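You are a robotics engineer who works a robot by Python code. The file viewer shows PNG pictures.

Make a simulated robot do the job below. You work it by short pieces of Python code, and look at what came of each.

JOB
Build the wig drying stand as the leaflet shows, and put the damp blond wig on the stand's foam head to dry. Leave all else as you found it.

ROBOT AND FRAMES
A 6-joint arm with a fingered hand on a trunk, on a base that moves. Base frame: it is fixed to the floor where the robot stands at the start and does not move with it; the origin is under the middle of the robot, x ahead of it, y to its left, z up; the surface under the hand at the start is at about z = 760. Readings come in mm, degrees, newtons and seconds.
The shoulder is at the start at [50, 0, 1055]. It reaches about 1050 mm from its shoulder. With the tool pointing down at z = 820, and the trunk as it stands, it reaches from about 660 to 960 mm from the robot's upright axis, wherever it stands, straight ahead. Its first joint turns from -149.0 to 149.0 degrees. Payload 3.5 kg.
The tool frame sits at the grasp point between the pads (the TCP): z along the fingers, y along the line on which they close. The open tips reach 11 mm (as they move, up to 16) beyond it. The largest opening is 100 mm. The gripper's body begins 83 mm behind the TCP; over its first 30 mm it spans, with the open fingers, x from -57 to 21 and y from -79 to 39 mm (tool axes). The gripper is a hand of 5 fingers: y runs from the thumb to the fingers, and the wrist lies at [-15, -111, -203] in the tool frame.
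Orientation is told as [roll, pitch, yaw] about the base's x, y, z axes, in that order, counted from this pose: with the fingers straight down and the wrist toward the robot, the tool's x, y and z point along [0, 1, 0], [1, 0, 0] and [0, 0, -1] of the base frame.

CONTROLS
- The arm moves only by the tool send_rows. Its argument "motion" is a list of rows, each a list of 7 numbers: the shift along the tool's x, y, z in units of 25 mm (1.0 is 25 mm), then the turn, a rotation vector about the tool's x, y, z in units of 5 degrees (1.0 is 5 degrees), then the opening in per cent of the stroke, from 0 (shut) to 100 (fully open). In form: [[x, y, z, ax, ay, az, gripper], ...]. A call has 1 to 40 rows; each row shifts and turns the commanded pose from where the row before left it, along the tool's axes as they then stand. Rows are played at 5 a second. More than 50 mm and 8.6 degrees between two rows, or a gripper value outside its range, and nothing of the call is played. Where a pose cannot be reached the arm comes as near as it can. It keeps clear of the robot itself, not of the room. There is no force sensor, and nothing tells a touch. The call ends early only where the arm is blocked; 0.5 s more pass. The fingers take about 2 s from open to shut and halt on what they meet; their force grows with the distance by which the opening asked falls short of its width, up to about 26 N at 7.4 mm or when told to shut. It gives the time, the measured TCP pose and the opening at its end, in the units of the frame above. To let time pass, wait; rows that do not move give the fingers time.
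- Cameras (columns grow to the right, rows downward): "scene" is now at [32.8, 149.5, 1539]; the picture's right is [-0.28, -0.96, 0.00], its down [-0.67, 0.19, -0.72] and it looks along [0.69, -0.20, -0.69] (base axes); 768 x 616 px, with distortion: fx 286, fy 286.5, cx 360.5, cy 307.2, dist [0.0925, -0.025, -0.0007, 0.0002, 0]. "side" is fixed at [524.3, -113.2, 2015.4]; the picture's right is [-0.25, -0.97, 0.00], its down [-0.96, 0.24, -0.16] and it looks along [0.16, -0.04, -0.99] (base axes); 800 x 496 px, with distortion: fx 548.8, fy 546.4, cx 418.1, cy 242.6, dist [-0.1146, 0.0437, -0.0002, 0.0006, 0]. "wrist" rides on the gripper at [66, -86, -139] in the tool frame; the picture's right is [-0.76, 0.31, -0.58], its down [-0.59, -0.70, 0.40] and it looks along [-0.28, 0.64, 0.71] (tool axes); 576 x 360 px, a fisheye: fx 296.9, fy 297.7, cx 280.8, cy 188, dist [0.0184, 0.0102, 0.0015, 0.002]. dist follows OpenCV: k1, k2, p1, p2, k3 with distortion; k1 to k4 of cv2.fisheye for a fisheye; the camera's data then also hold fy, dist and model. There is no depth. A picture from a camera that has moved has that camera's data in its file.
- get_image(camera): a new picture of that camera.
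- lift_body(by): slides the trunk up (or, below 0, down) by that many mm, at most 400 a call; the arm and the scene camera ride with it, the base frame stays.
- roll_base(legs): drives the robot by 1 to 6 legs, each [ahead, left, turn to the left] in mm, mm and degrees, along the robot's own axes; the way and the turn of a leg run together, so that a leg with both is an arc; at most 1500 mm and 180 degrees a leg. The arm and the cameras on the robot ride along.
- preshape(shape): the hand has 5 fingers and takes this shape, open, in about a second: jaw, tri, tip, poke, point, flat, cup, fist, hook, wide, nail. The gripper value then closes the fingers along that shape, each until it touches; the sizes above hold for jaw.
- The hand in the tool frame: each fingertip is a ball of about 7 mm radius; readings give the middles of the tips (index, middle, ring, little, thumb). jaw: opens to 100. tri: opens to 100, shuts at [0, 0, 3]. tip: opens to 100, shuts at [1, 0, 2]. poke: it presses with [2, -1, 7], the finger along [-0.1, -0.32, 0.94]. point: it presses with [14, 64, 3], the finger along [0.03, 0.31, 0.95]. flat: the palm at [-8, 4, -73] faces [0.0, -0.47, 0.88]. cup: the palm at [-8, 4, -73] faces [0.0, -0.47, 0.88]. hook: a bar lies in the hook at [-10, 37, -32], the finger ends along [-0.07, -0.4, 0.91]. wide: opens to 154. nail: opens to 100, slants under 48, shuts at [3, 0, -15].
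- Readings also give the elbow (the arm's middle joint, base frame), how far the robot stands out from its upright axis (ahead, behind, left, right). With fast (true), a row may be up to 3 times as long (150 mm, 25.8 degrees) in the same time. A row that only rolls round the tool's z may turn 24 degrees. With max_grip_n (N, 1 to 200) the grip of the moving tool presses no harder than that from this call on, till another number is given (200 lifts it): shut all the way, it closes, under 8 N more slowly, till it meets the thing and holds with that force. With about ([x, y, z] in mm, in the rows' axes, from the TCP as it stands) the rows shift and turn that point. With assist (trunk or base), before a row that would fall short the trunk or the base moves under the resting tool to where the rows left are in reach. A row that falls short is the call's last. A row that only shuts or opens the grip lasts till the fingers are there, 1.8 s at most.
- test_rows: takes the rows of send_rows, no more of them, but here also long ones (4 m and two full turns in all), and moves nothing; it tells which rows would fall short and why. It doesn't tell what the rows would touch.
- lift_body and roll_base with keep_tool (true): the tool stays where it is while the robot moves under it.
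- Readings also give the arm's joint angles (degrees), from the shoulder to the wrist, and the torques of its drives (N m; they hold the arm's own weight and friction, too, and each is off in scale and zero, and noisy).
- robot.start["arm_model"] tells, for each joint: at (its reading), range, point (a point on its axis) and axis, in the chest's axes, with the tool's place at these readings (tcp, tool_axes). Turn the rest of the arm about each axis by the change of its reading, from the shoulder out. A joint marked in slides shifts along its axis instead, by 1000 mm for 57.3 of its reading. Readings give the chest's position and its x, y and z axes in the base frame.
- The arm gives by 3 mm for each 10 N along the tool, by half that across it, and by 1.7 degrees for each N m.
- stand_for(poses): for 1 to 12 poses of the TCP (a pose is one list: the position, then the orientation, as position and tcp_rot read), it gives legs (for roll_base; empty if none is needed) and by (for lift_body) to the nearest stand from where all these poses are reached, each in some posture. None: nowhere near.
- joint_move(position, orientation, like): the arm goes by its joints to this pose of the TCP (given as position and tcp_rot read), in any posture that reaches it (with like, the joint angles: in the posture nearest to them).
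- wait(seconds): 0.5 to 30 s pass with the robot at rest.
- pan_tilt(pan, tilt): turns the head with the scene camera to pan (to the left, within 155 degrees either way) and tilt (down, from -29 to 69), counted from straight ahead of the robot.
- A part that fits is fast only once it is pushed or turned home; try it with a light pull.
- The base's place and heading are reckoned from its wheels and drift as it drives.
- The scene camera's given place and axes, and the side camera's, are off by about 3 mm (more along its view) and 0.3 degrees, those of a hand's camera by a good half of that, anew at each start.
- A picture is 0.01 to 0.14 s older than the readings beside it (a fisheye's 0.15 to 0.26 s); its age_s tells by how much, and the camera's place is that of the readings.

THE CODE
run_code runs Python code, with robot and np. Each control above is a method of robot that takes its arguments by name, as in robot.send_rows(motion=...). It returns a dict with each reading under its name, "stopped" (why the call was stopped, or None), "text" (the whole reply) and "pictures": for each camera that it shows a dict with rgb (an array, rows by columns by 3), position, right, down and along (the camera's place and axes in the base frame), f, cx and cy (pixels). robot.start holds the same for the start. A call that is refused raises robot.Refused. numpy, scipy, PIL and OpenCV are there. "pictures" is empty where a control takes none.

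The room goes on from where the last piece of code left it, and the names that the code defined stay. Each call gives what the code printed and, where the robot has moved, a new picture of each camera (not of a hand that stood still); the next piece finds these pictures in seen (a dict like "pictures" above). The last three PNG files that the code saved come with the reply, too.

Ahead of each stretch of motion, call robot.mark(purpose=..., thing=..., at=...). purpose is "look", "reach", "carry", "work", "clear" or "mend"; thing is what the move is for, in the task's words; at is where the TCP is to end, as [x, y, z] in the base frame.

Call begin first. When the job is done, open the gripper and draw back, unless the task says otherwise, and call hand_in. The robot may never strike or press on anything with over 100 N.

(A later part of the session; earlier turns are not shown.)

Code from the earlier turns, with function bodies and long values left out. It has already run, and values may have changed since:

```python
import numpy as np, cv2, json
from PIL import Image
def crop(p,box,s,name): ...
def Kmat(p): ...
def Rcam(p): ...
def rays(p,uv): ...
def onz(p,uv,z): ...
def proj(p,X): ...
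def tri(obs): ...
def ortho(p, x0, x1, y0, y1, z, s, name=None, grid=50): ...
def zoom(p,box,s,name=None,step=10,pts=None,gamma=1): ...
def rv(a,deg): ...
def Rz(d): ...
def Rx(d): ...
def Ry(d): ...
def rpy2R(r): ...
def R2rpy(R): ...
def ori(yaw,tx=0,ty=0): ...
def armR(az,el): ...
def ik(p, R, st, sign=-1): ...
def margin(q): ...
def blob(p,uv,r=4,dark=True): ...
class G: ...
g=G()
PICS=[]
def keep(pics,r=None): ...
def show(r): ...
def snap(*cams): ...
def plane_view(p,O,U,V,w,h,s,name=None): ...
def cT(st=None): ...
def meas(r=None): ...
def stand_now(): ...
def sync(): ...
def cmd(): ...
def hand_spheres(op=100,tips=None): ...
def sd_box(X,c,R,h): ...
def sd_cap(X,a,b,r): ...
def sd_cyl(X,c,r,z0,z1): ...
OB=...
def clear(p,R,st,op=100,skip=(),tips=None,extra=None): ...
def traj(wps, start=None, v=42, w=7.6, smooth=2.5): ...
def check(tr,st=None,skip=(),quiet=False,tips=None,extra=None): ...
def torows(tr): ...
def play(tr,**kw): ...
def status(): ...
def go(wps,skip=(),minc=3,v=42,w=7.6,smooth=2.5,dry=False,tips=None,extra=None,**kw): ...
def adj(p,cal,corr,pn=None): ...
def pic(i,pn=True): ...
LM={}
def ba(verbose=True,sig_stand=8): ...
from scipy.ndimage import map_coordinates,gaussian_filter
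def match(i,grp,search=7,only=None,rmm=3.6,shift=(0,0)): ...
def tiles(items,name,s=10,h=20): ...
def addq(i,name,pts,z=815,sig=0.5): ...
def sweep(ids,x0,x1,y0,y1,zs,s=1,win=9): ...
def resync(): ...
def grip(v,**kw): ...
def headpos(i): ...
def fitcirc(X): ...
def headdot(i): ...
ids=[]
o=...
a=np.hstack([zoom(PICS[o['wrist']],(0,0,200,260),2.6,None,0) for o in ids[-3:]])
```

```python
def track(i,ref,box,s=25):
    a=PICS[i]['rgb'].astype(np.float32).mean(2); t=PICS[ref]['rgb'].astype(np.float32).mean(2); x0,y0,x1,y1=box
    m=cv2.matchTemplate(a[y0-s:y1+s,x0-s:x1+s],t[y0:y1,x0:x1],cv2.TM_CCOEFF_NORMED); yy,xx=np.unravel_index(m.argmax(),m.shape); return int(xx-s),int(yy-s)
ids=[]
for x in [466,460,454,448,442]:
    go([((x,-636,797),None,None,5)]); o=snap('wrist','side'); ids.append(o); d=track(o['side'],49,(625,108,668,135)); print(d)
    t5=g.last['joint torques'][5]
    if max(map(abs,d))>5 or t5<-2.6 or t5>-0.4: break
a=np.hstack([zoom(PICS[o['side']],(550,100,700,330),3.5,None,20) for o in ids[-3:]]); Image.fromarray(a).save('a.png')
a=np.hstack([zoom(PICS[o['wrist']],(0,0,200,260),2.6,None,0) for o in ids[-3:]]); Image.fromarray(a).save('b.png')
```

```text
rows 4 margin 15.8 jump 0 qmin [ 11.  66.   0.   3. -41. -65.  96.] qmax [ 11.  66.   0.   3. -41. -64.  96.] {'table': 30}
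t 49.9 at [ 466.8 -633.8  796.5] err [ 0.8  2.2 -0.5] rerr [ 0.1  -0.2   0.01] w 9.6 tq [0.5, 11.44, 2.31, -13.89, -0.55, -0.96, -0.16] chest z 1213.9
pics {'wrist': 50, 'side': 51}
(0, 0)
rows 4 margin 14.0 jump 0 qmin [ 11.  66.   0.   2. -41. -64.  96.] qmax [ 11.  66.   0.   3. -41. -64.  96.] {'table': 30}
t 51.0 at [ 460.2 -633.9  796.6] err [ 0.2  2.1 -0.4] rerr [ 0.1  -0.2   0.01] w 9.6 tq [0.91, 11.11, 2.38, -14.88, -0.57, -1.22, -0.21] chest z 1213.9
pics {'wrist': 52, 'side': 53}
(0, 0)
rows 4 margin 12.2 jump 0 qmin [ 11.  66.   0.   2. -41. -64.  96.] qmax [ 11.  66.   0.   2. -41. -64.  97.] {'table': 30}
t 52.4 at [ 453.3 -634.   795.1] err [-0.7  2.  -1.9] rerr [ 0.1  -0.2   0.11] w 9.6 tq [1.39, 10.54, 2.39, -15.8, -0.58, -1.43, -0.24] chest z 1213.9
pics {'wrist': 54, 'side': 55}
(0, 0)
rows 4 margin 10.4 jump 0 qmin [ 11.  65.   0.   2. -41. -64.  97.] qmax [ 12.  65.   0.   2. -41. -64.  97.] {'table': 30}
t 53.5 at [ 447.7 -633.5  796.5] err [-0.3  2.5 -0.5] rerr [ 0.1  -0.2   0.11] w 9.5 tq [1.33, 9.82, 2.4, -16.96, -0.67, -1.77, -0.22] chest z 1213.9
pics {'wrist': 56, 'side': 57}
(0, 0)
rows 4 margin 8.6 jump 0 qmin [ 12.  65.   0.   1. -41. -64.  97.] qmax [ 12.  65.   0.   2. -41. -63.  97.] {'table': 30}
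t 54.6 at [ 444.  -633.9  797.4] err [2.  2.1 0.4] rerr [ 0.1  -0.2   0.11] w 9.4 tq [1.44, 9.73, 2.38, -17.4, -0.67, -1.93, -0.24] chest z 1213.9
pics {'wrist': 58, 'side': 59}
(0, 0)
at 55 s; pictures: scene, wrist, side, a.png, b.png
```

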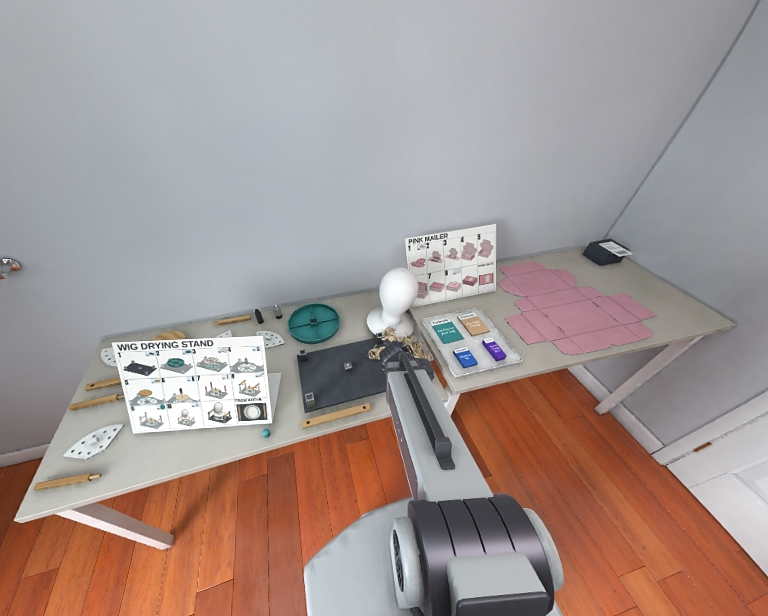

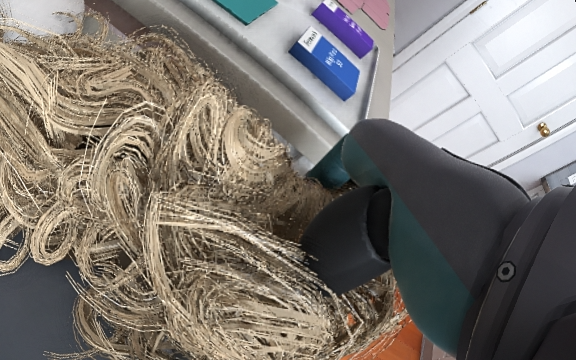

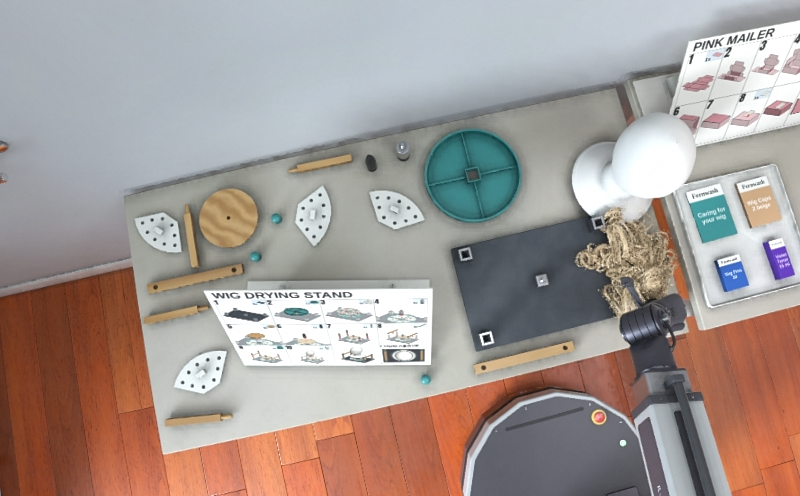

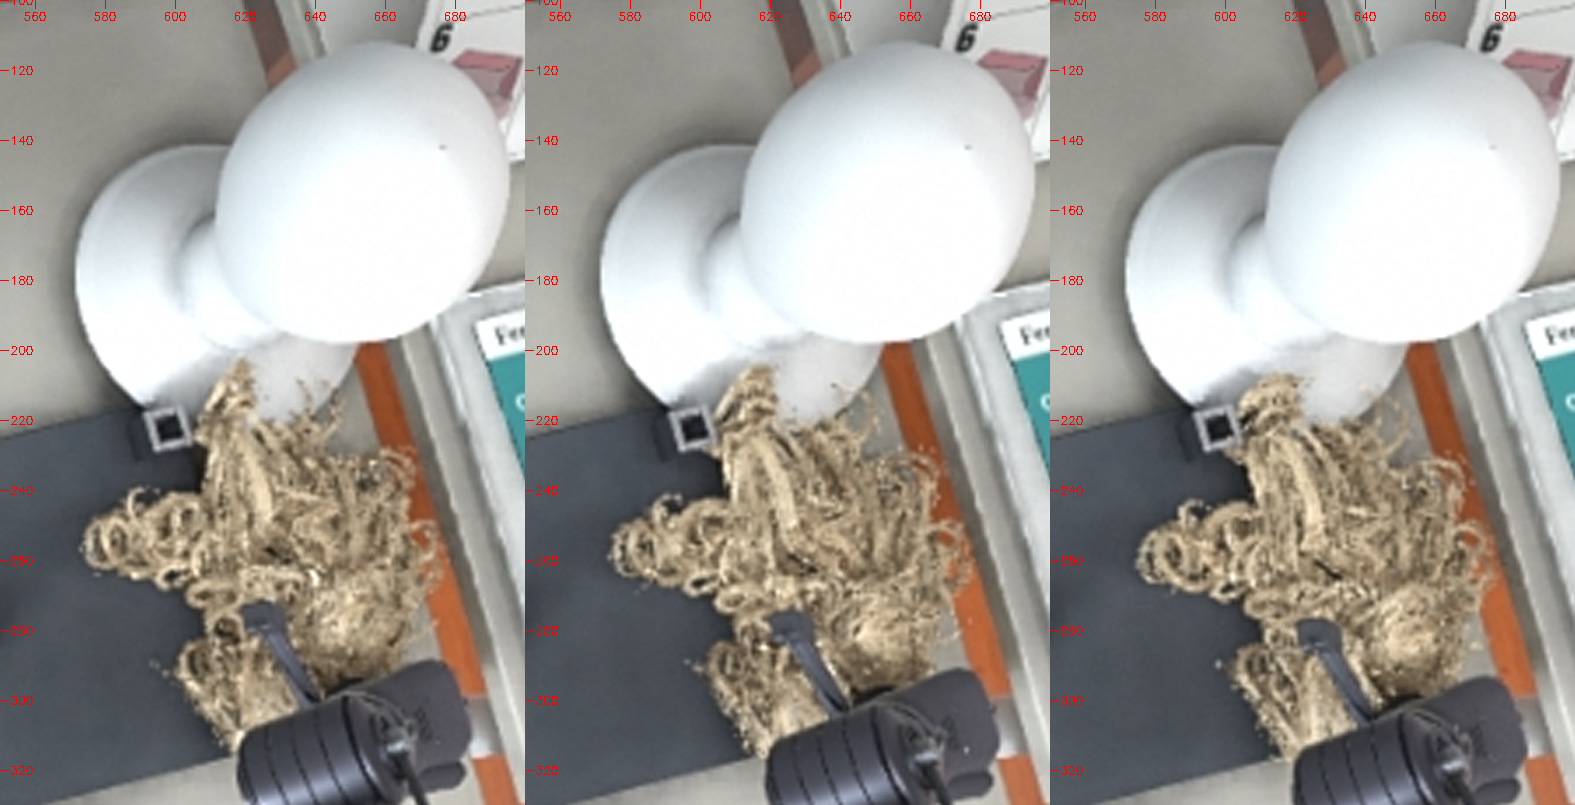

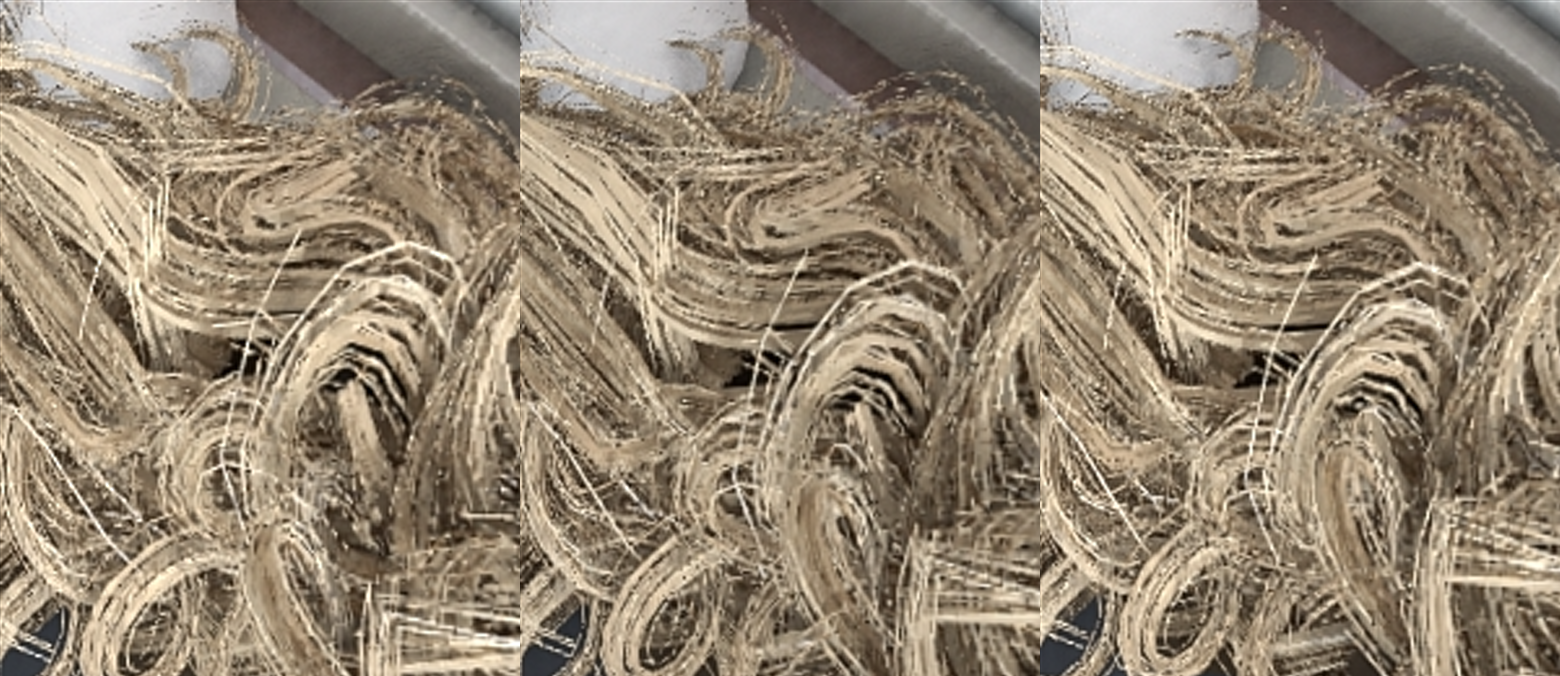

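```python
o=snap()
zoom(PICS[o['side']],(565,180,695,345),7,'a.png',10); zoom(PICS[o['scene']],(355,300,445,390),11,'b.png',10); zoom(PICS[o['wrist']],(0,0,420,360),3,'c.png',20,pts=proj(pic(o['wrist']),[LM['FR.'+k]-[0,0,4] for k in 'abcd']))
print(g.last['fingertips'])
```

```text
pics {'wrist': 60, 'side': 61, 'scene': 62}
[[1.3, 15.2, 2.8], [-10.8, 11.9, 3.8], [-27.0, 7.1, -0.3], [-43.1, 7.6, -11.9], [1.5, -3.4, -1.1]]
at 55 s; pictures: a.png, b.png, c.png
```

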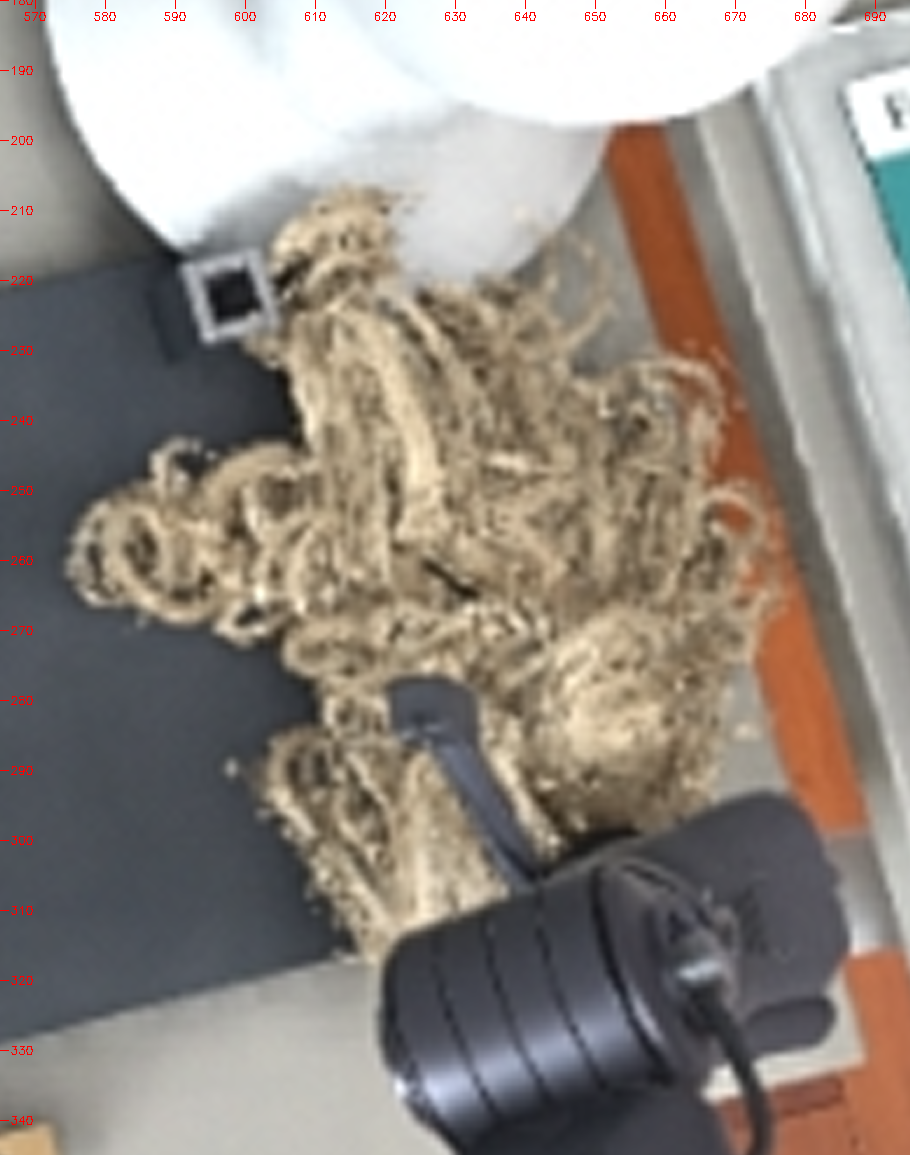

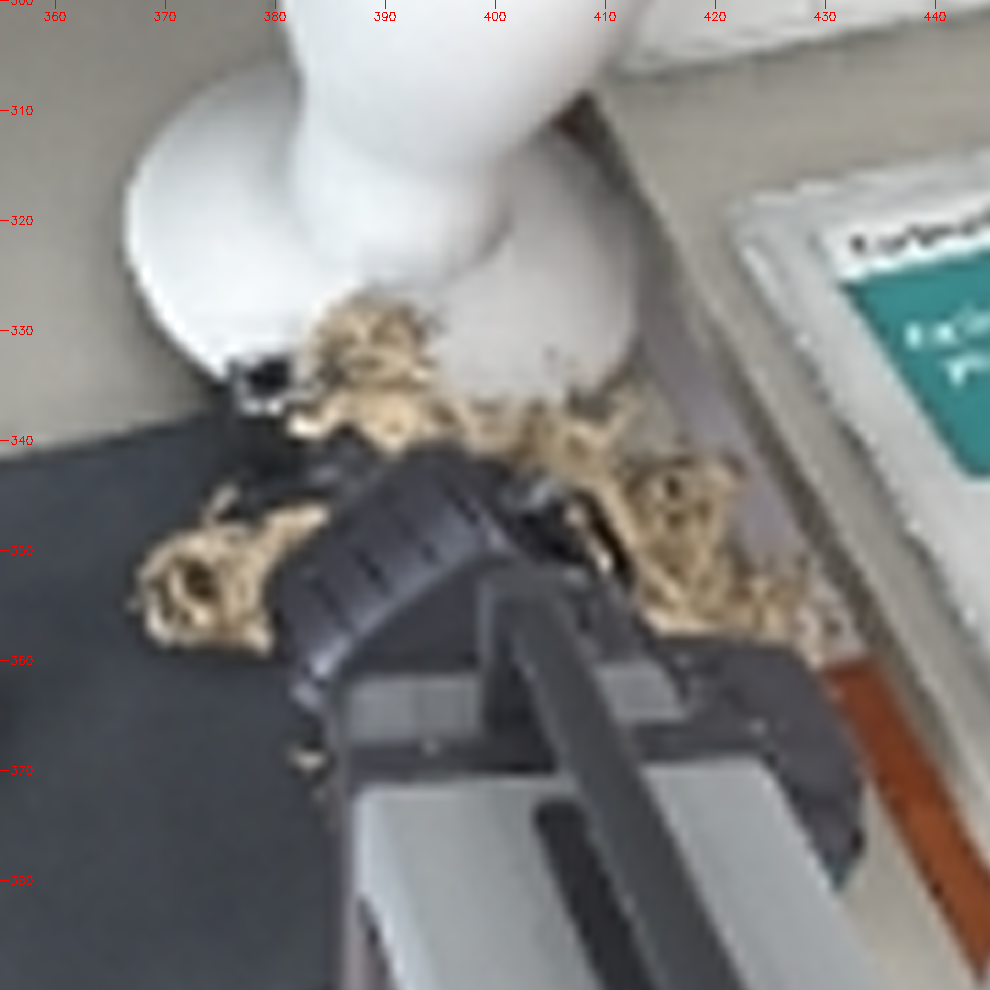

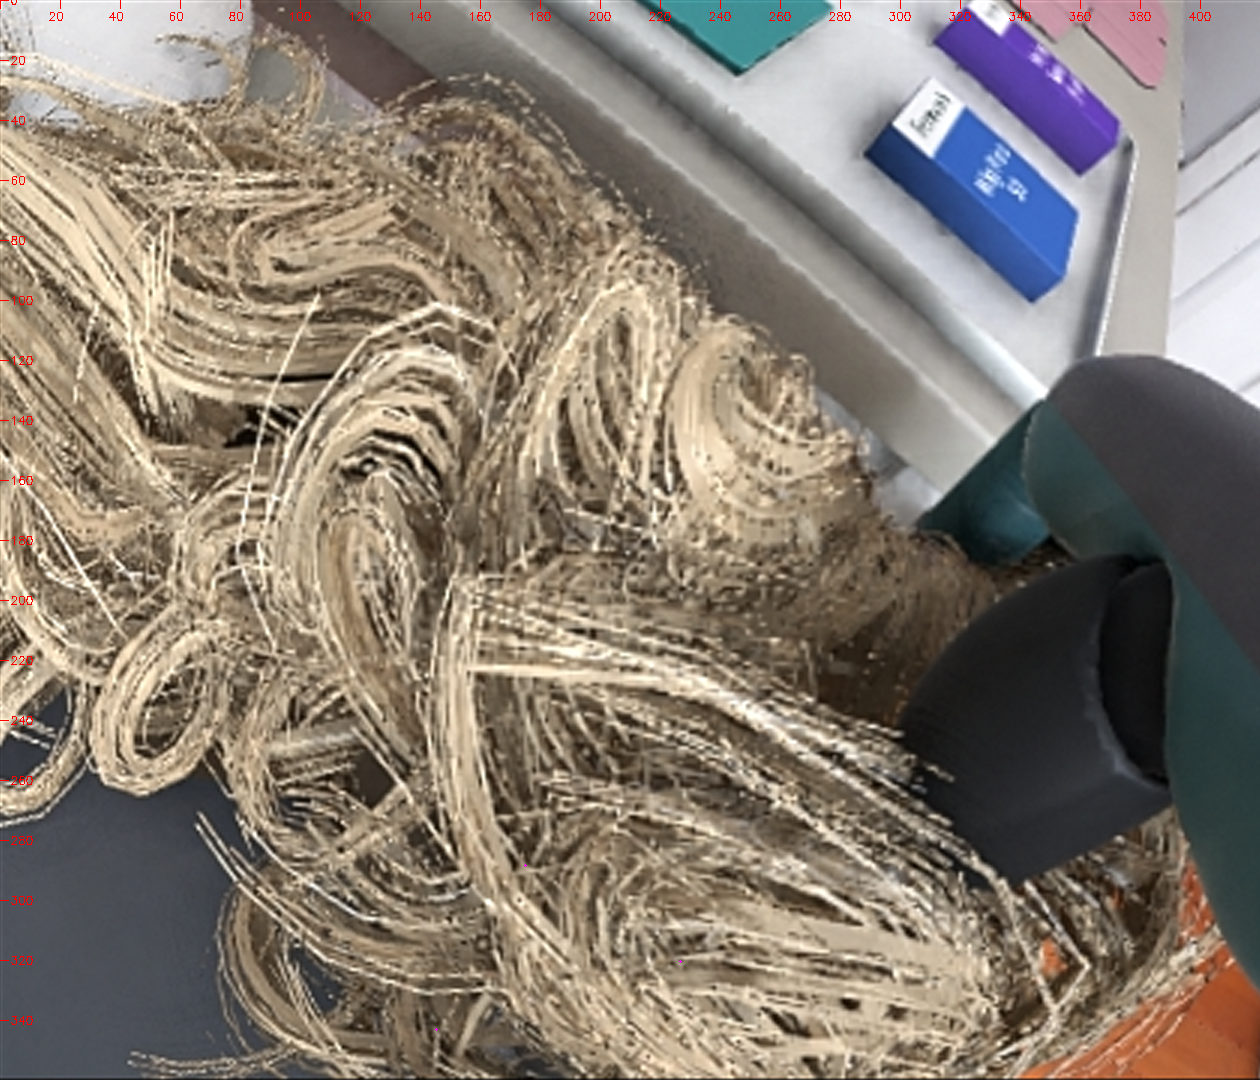

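```python
ids=[]
for p,y in [((436,-640,812),-100),((426,-644,822),-112),((414,-648,828),-124)]:
    go([(p,ori(y),None,6)],w=4); o=snap('wrist','side'); ids.append(o); d=track(o['side'],49,(625,108,668,135)); print(d)
    t5=g.last['joint torques'][5]
    if max(map(abs,d))>5 or t5<-2.8: break
a=np.hstack([zoom(PICS[o['side']],(550,100,700,350),3.5,None,20) for o in ids[-3:]]); Image.fromarray(a).save('a.png')
```

```text
rows 6 margin 8.7 jump 2 qmin [ 12.  65.   0.   1. -41. -71.  97.] qmax [ 12.  67.   0.   2. -40. -64. 103.] {'table': 30}
t 56.1 at [ 437.7 -637.6  811.1] err [ 1.7  2.4 -0.9] rerr [ 0.26 -0.25  0.41] w 9.2 tq [2.08, 11.2, 2.3, -17.14, -0.9, -2.04, -0.21] chest z 1213.9
pics {'wrist': 63, 'side': 64}
(0, 0)
rows 6 margin 10.9 jump 2 qmin [ 12.  67.   0.   2. -39. -79. 103.] qmax [ 12.  69.   0.   2. -37. -71. 110.] {'table': 45}
t 57.8 at [ 426.1 -641.1  820.4] err [ 0.1  2.9 -1.6] rerr [ 0.02 -0.22  0.41] w 6.7 tq [1.62, 11.9, 2.38, -16.67, -0.99, -2.04, -0.14] chest z 1213.9
pics {'wrist': 65, 'side': 66}
(-1, -2)
rows 6 margin 14.1 jump 2 qmin [ 12.  69.   0.   2. -37. -86. 111.] qmax [ 13.  70.   0.   3. -34. -79. 118.] {'table': 55}
t 60.1 at [ 412.1 -646.6  828.7] err [-1.9  1.4  0.7] rerr [ 0.03 -0.14  0.11] w 6.1 tq [-0.66, 13.69, 2.36, -9.86, -0.64, -0.53, -0.03] chest z 1213.9
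pics {'wrist': 67, 'side': 68}
(-1, -2)
at 60 s; pictures: scene, wrist, side, a.png
```

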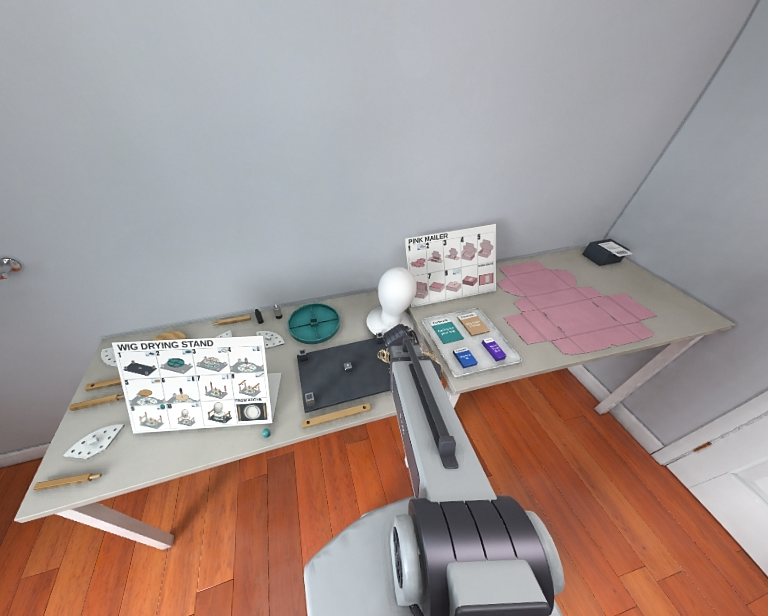

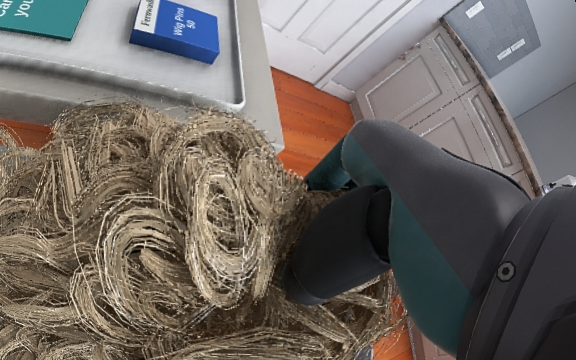

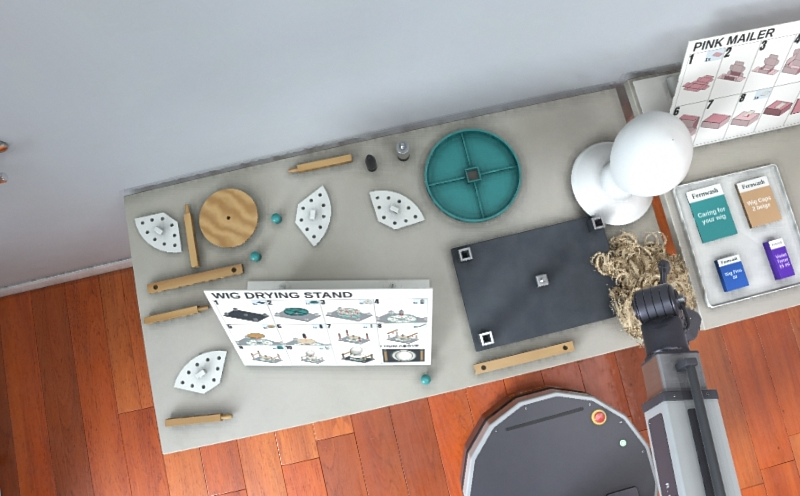

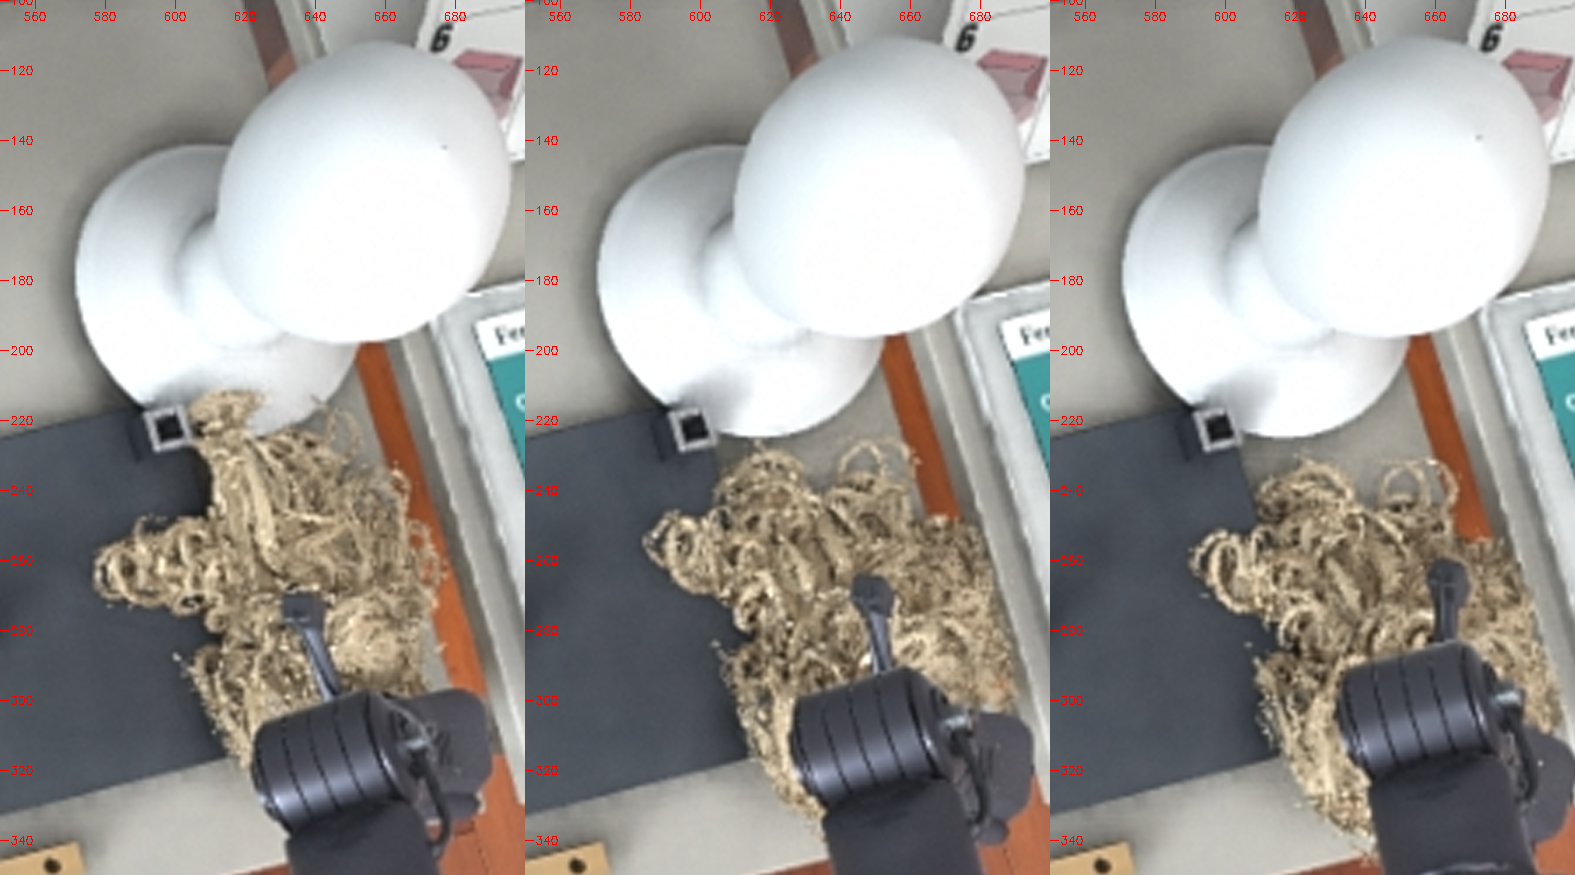

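```python
robot.mark(purpose='carry',thing='wig',at=[500,-680,830])
OB['head']=lambda X:np.minimum(sd_cap(X,(754,-675,940),(754,-678,955),86),sd_cyl(X,(751,-652),104,756,800))
go([((450,-650,900),None,None,20),((520,-675,985),ori(-160),None,25)]); o=snap(); print(g.last['fingertips'])
zoom(PICS[o['side']],(550,150,760,360),5,'a.png',10); zoom(PICS[o['scene']],(355,280,475,400),8,'b.png',10)
```

```text
rows 12 margin -1.9 jump 5 qmin [  13.   70.    0.    3.  -34. -117.  115.] qmax [ 16.  88.   0.  11. -24. -86. 138.] {'table': 64}
Traceback (most recent call last):
  File "code29", line 4, in <module>
    go([((450,-650,900),None,None,20),((520,-675,985),ori(-160),None,25)]); o=snap(); print(g.last['fingertips'])
    ~~^^^^^^^^^^^^^^^^^^^^^^^^^^^^^^^^^^^^^^^^^^^^^^^^^^^^^^^^^^^^^^^^^^^^
  File "code8", line 91, in go
    assert m>0.3 and j<30,'reach'; assert min(cl.values())>minc,'clearance'
           ^^^^^^^^^^^^^^
AssertionError: reach
at 60 s; pictures: none, as the robot has not moved
```

```python
go([((450,-650,900),None,None,20),((520,-675,975),ori(-140),None,25)]); o=snap(); print(g.last['fingertips'])
zoom(PICS[o['side']],(550,150,760,360),5,'a.png',10); zoom(PICS[o['scene']],(355,280,475,400),8,'b.png',10)
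```

```text
rows 11 margin 7.3 jump 3 qmin [  13.   70.    0.    3.  -34. -108.  115.] qmax [ 14.  87.   0.   9. -31. -86. 121.] {'table': 64}
t 62.9 at [ 519.  -673.1  974.7] err [-1.   1.9 -0.3] rerr [0.22 0.05 0.11] w 6.1 tq [-0.22, 18.07, 2.32, -1.99, -0.69, -0.45, -0.06] chest z 1213.9
pics {'wrist': 69, 'side': 70, 'scene': 71}
[[0.7, 12.3, 3.2], [-11.5, 9.4, 3.6], [-27.4, 5.0, 0.7], [-43.1, 6.0, -12.2], [2.2, -5.6, 0.6]]
at 65 s; pictures: scene, wrist, side, a.png, b.png
```

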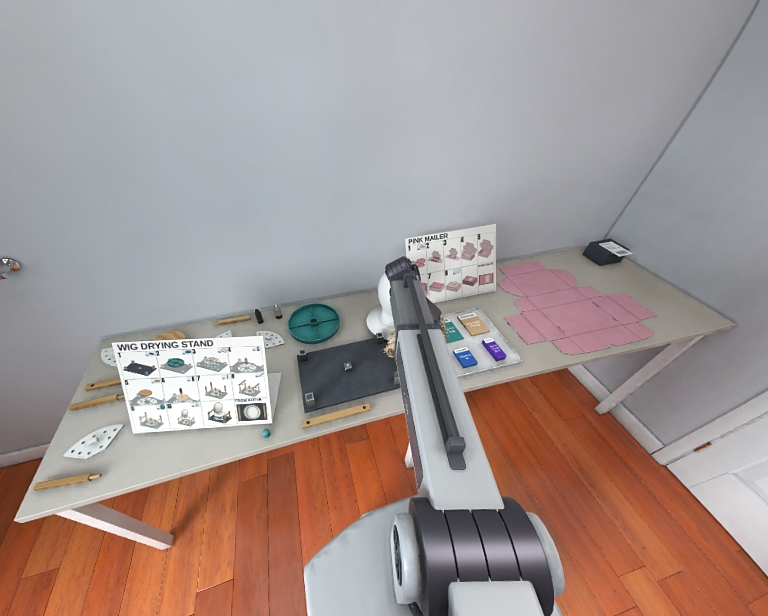

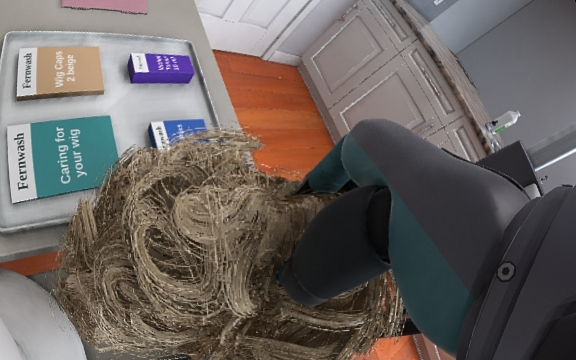

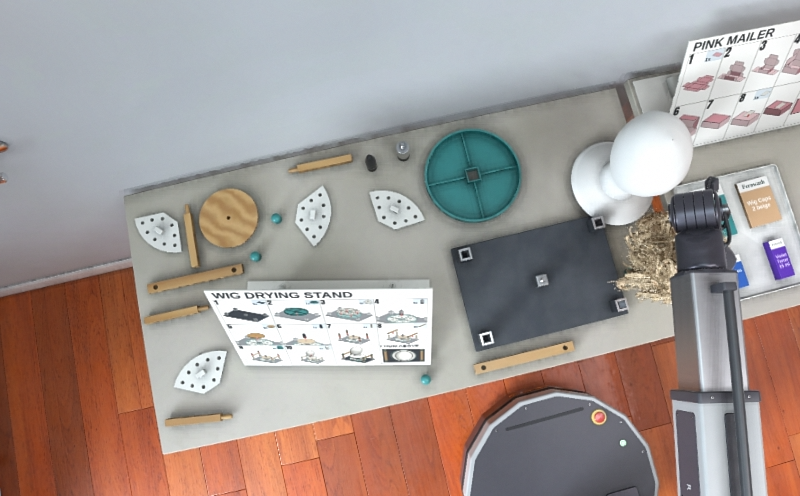

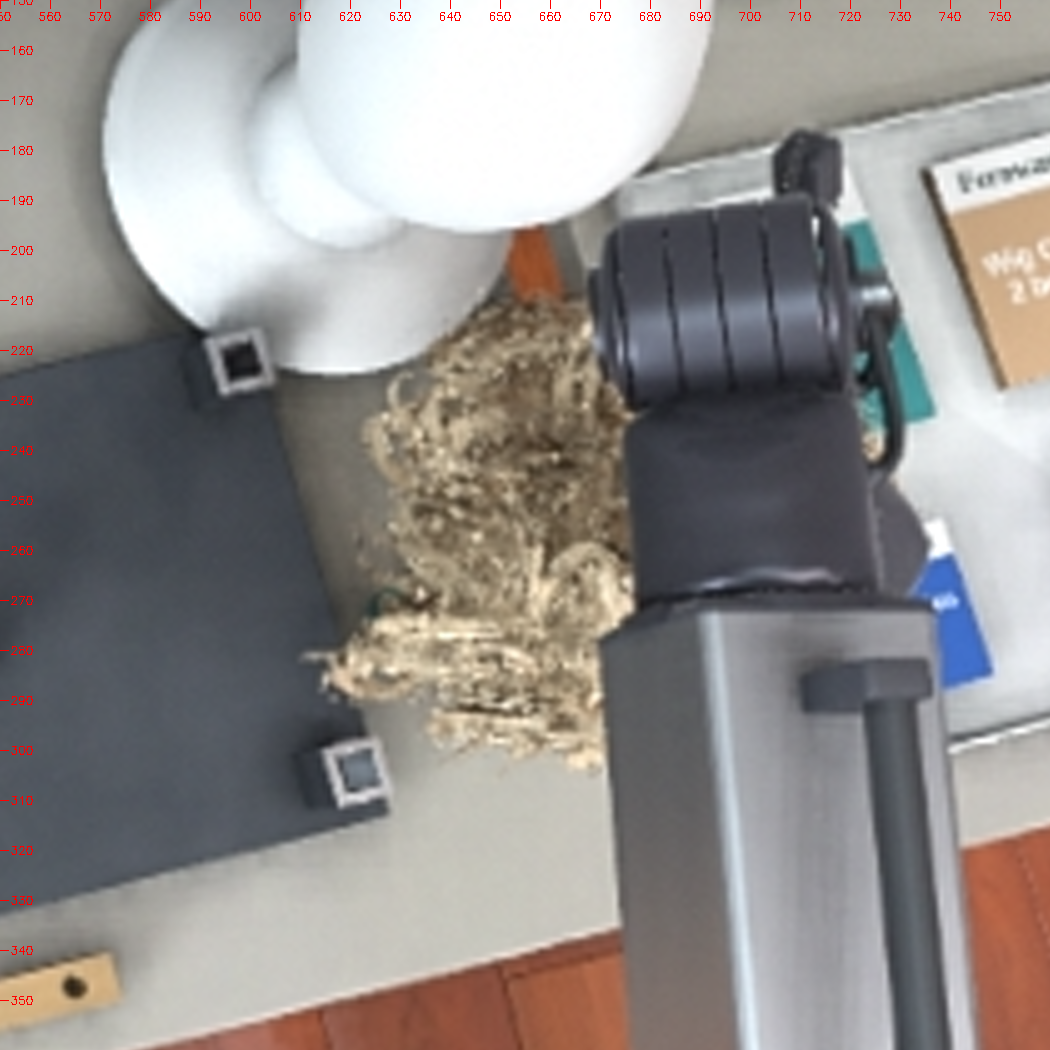

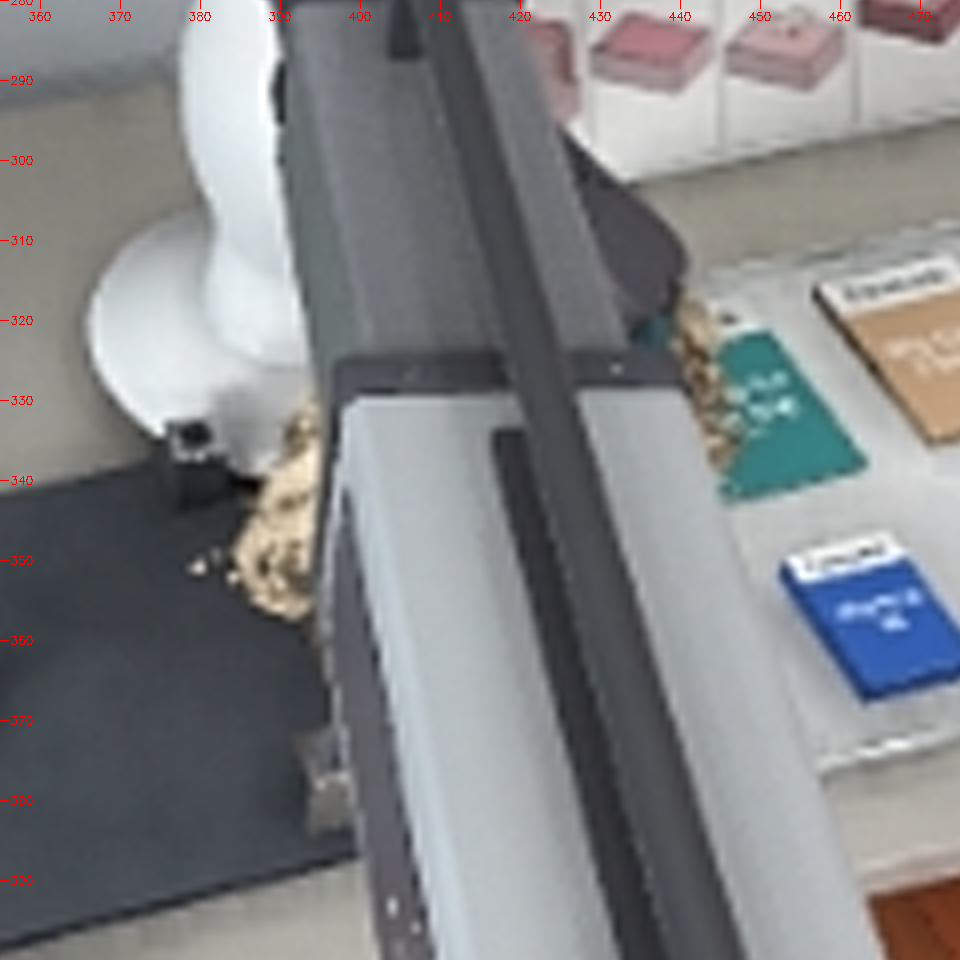

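```python
robot.mark(purpose='carry',thing='wig',at=[900,-555,820])
resync()
go([((560,-560,1020),ori(-100)),((700,-480,1030),ori(-50,-10)),((860,-520,1000),ori(-30,-22)),((885,-550,950),None,None,20)],v=32); o=snap(); print(g.last['fingertips'])
zoom(PICS[o['side']],(480,50,720,290),4,'a.png',20); zoom(PICS[o['side']],(590,240,660,310),12,'b.png',10)
```

```text
rows 23 margin 7.7 jump 5 qmin [  -5.   81.    0.    6.  -45. -107.   53.] qmax [ 14.  91.   0.  16. -31. -33. 120.] {'head': 48}
t 70.5 at [ 887.  -549.6  951.3] err [2.  0.4 1.3] rerr [-0.1  -0.17  0.01] w 4.9 tq [-0.74, 23.44, 2.4, -5.0, -0.52, 0.94, -0.01] chest z 1212.5
pics {'wrist': 72, 'side': 73, 'scene': 74}
[[1.3, 12.9, 2.7], [-12.0, 4.5, 1.8], [-27.4, 5.0, 0.7], [-43.1, 6.0, -12.2], [8.9, -2.9, 0.4]]
at 72 s; pictures: scene, wrist, side, a.png, b.png
```

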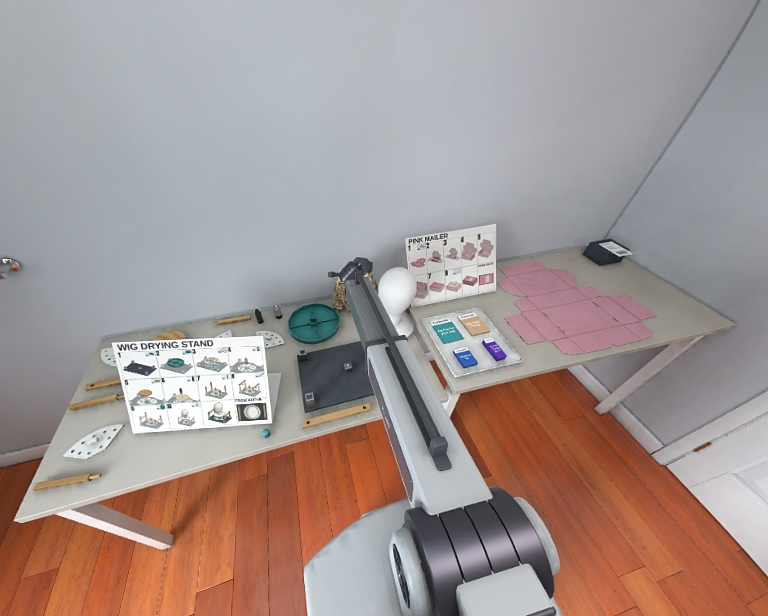

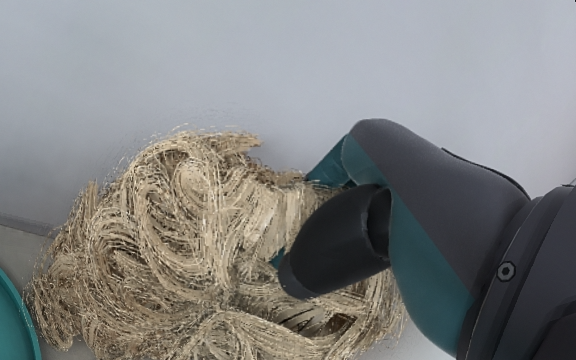

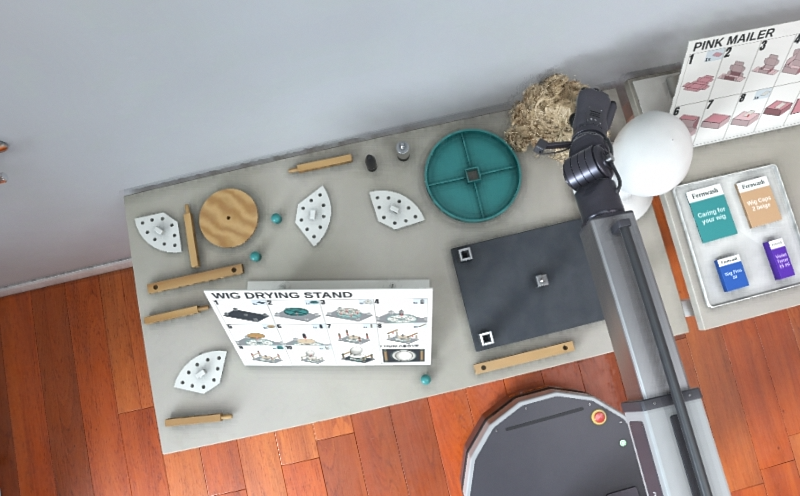

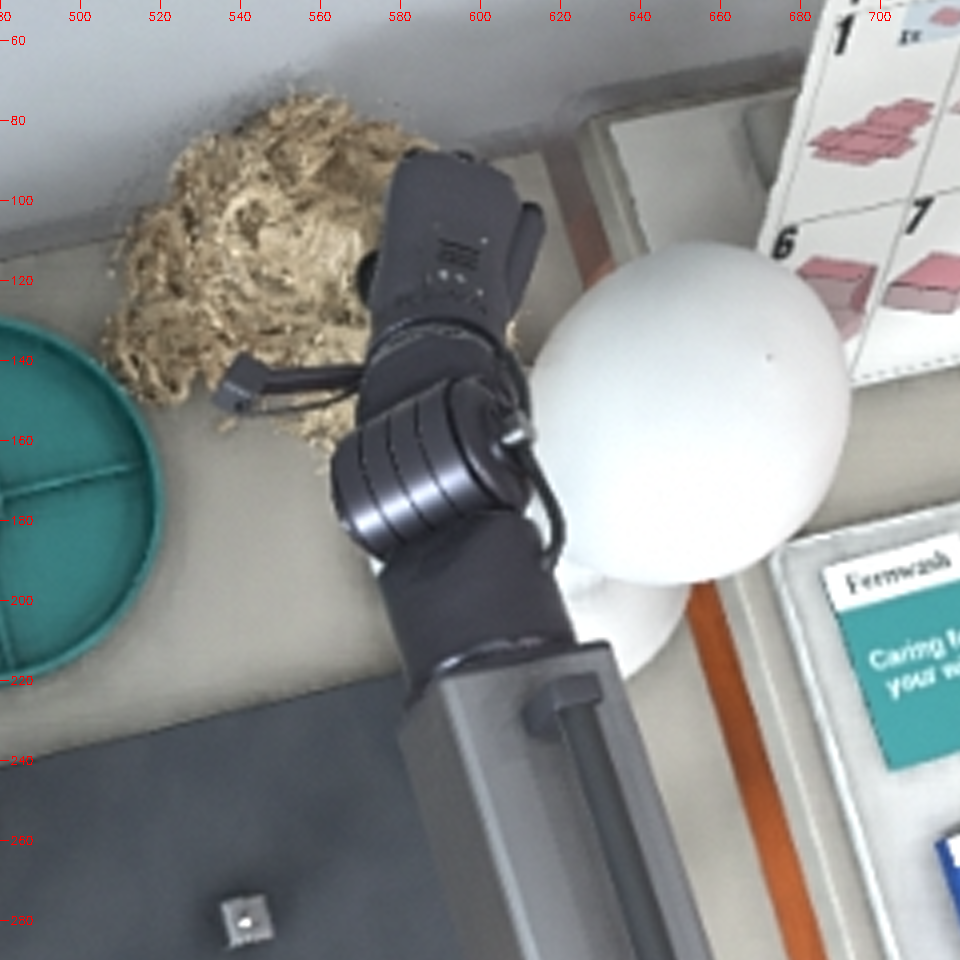

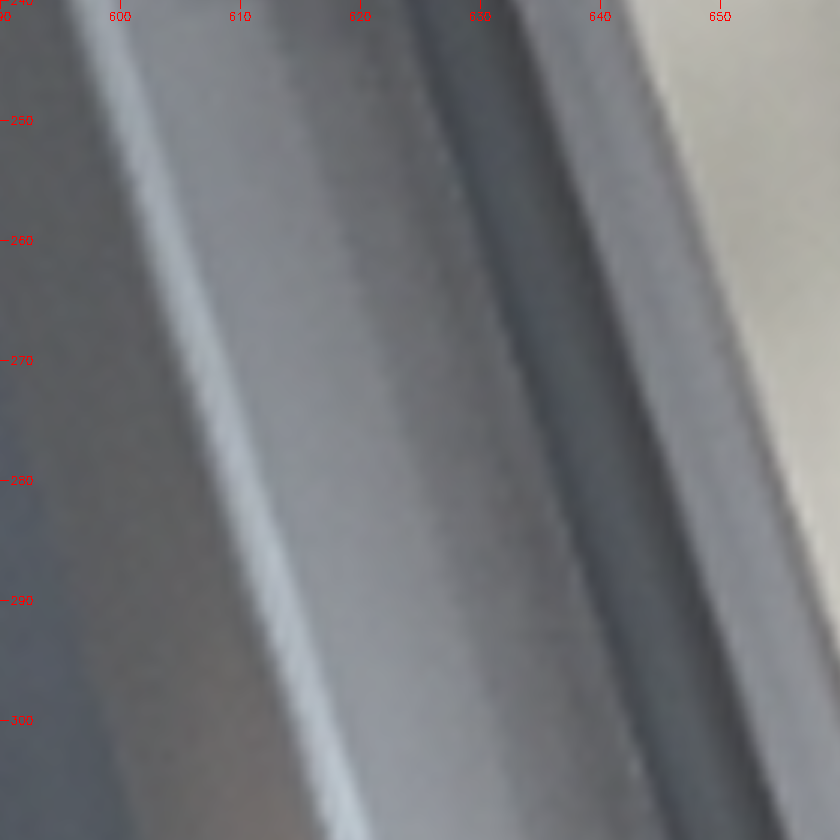

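```python
st=stand_now()
for p in [(880,-570,835),(880,-585,835),(890,-590,835),(890,-570,835)]:
    for y,t,t2 in [(-30,-22,0),(-45,-25,0),(-45,-25,10),(-30,-22,-10),(-30,-22,10)]:
        R=ori(y,t,t2); print(p,y,t,t2,round(margin(ik(p,R,st)[0]),1),{k:round(v) for k,v in clear(p,R,st,60).items() if v<70})
ortho(pic(73),740,1040,-720,-380,850,3,'a.png')
```

```text
(880, -570, 835) -30 -22 0 11.5 {'table': 54, 'head': 9}
(880, -570, 835) -45 -25 0 5.0 {'table': 53, 'head': 21}
(880, -570, 835) -45 -25 10 11.4 {'table': 53, 'head': 11}
(880, -570, 835) -30 -22 -10 6.4 {'table': 55, 'head': 25}
(880, -570, 835) -30 -22 10 14.9 {'table': 55, 'head': -8}
(880, -585, 835) -30 -22 0 11.1 {'table': 54, 'head': -4}
(880, -585, 835) -45 -25 0 4.8 {'table': 53, 'head': 11}
(880, -585, 835) -45 -25 10 11.1 {'table': 53, 'head': -1}
(880, -585, 835) -30 -22 -10 6.2 {'table': 55, 'head': 13}
(880, -585, 835) -30 -22 10 14.2 {'table': 55, 'head': -21}
(890, -590, 835) -30 -22 0 7.8 {'table': 54, 'wall': 65, 'head': -4}
(890, -590, 835) -45 -25 0 1.6 {'table': 53, 'wall': 69, 'head': 14}
(890, -590, 835) -45 -25 10 7.8 {'table': 53, 'wall': 70, 'head': 0}
(890, -590, 835) -30 -22 -10 2.9 {'table': 55, 'wall': 64, 'head': 15}
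(890, -590, 835) -30 -22 10 10.8 {'table': 55, 'wall': 65, 'head': -22}
(890, -570, 835) -30 -22 0 8.4 {'table': 54, 'wall': 65, 'head': 14}
(890, -570, 835) -45 -25 0 1.8 {'table': 53, 'wall': 70, 'head': 28}
(890, -570, 835) -45 -25 10 8.3 {'table': 53, 'head': 16}
(890, -570, 835) -30 -22 -10 3.3 {'table': 55, 'wall': 65, 'head': 31}
(890, -570, 835) -30 -22 10 11.7 {'table': 55, 'wall': 65, 'head': -4}
at 72 s; pictures: a.png
```

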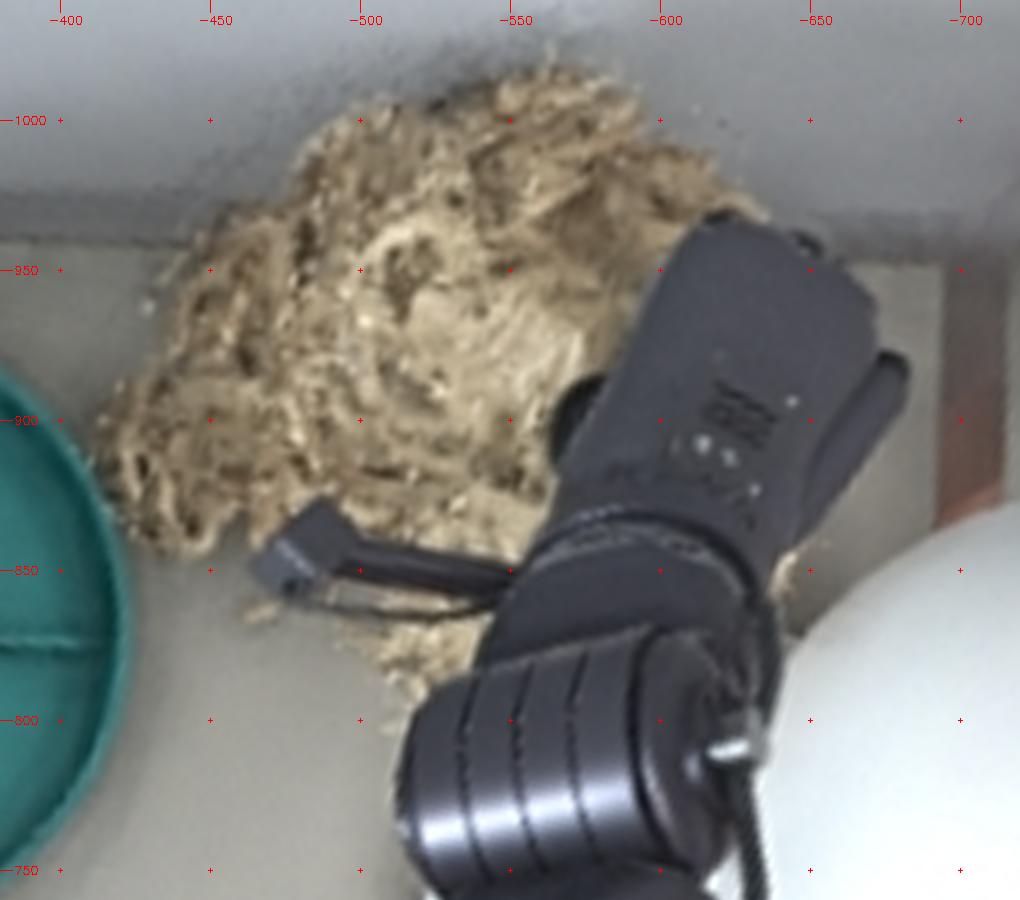

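```python
Rw=ori(-42,-24,-4)
go([((880,-578,915),Rw,None,20),((880,-578,830),None,None,16)]); snap('wrist','side')
robot.mark(purpose='clear',thing='wig',at=[860,-540,930])
grip(60)
go([((868,-562,890),None,70,20),((835,-470,960),ori(-20,-12),70,30)]); o=snap()
zoom(PICS[o['side']],(470,60,700,330),4,'a.png',20); zoom(PICS[o['side']],(590,240,660,310),12,'b.png',10)
```

```text
rows 11 margin 3.2 jump 6 qmin [  2.  72.   0.  16. -66. -44.  56.] qmax [  3.  81.   0.  18. -46. -34.  80.] {'table': 61, 'head': 15}
t 74.5 at [ 880.3 -576.9  830.5] err [0.3 1.1 0.5] rerr [ 0.27 -0.11  0.13] w 4.9 tq [-0.83, 22.05, 2.21, -8.67, -0.56, 0.14, -0.06] chest z 1212.5
pics {'wrist': 75, 'side': 76}
t 76.0 at [ 880.1 -576.9  830.6] err [0.1 1.1 0.6] rerr [ 0.13  0.01 -0.05] w 60.1 tq [-0.51, 22.56, 2.3, -8.9, -0.61, 0.15, -0.08] chest z 1212.5
  tips [[6.3, 36.3, 4.3], [-10.8, 36.4, 4.7], [-28.9, 37.3, 1.4], [-43.2, 39.1, -13.9], [0.0, -36.3, 3.0]]
rows 10 margin 3.8 jump 10 qmin [ -0.  73.   0.  13. -66. -43.  32.] qmax [  2.  84.   0.  18. -24. -38.  80.] {'table': 52, 'head': 17}
t 78.5 at [ 835.1 -469.3  960.4] err [0.1 0.7 0.4] rerr [ 0.12 -0.25  0.05] w 70.7 tq [-0.35, 21.2, 2.37, -3.24, -0.1, 0.81, -0.07] chest z 1212.5
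pics {'wrist': 77, 'side': 78, 'scene': 79}
at 79 s; pictures: scene, wrist, side, a.png, b.png
```

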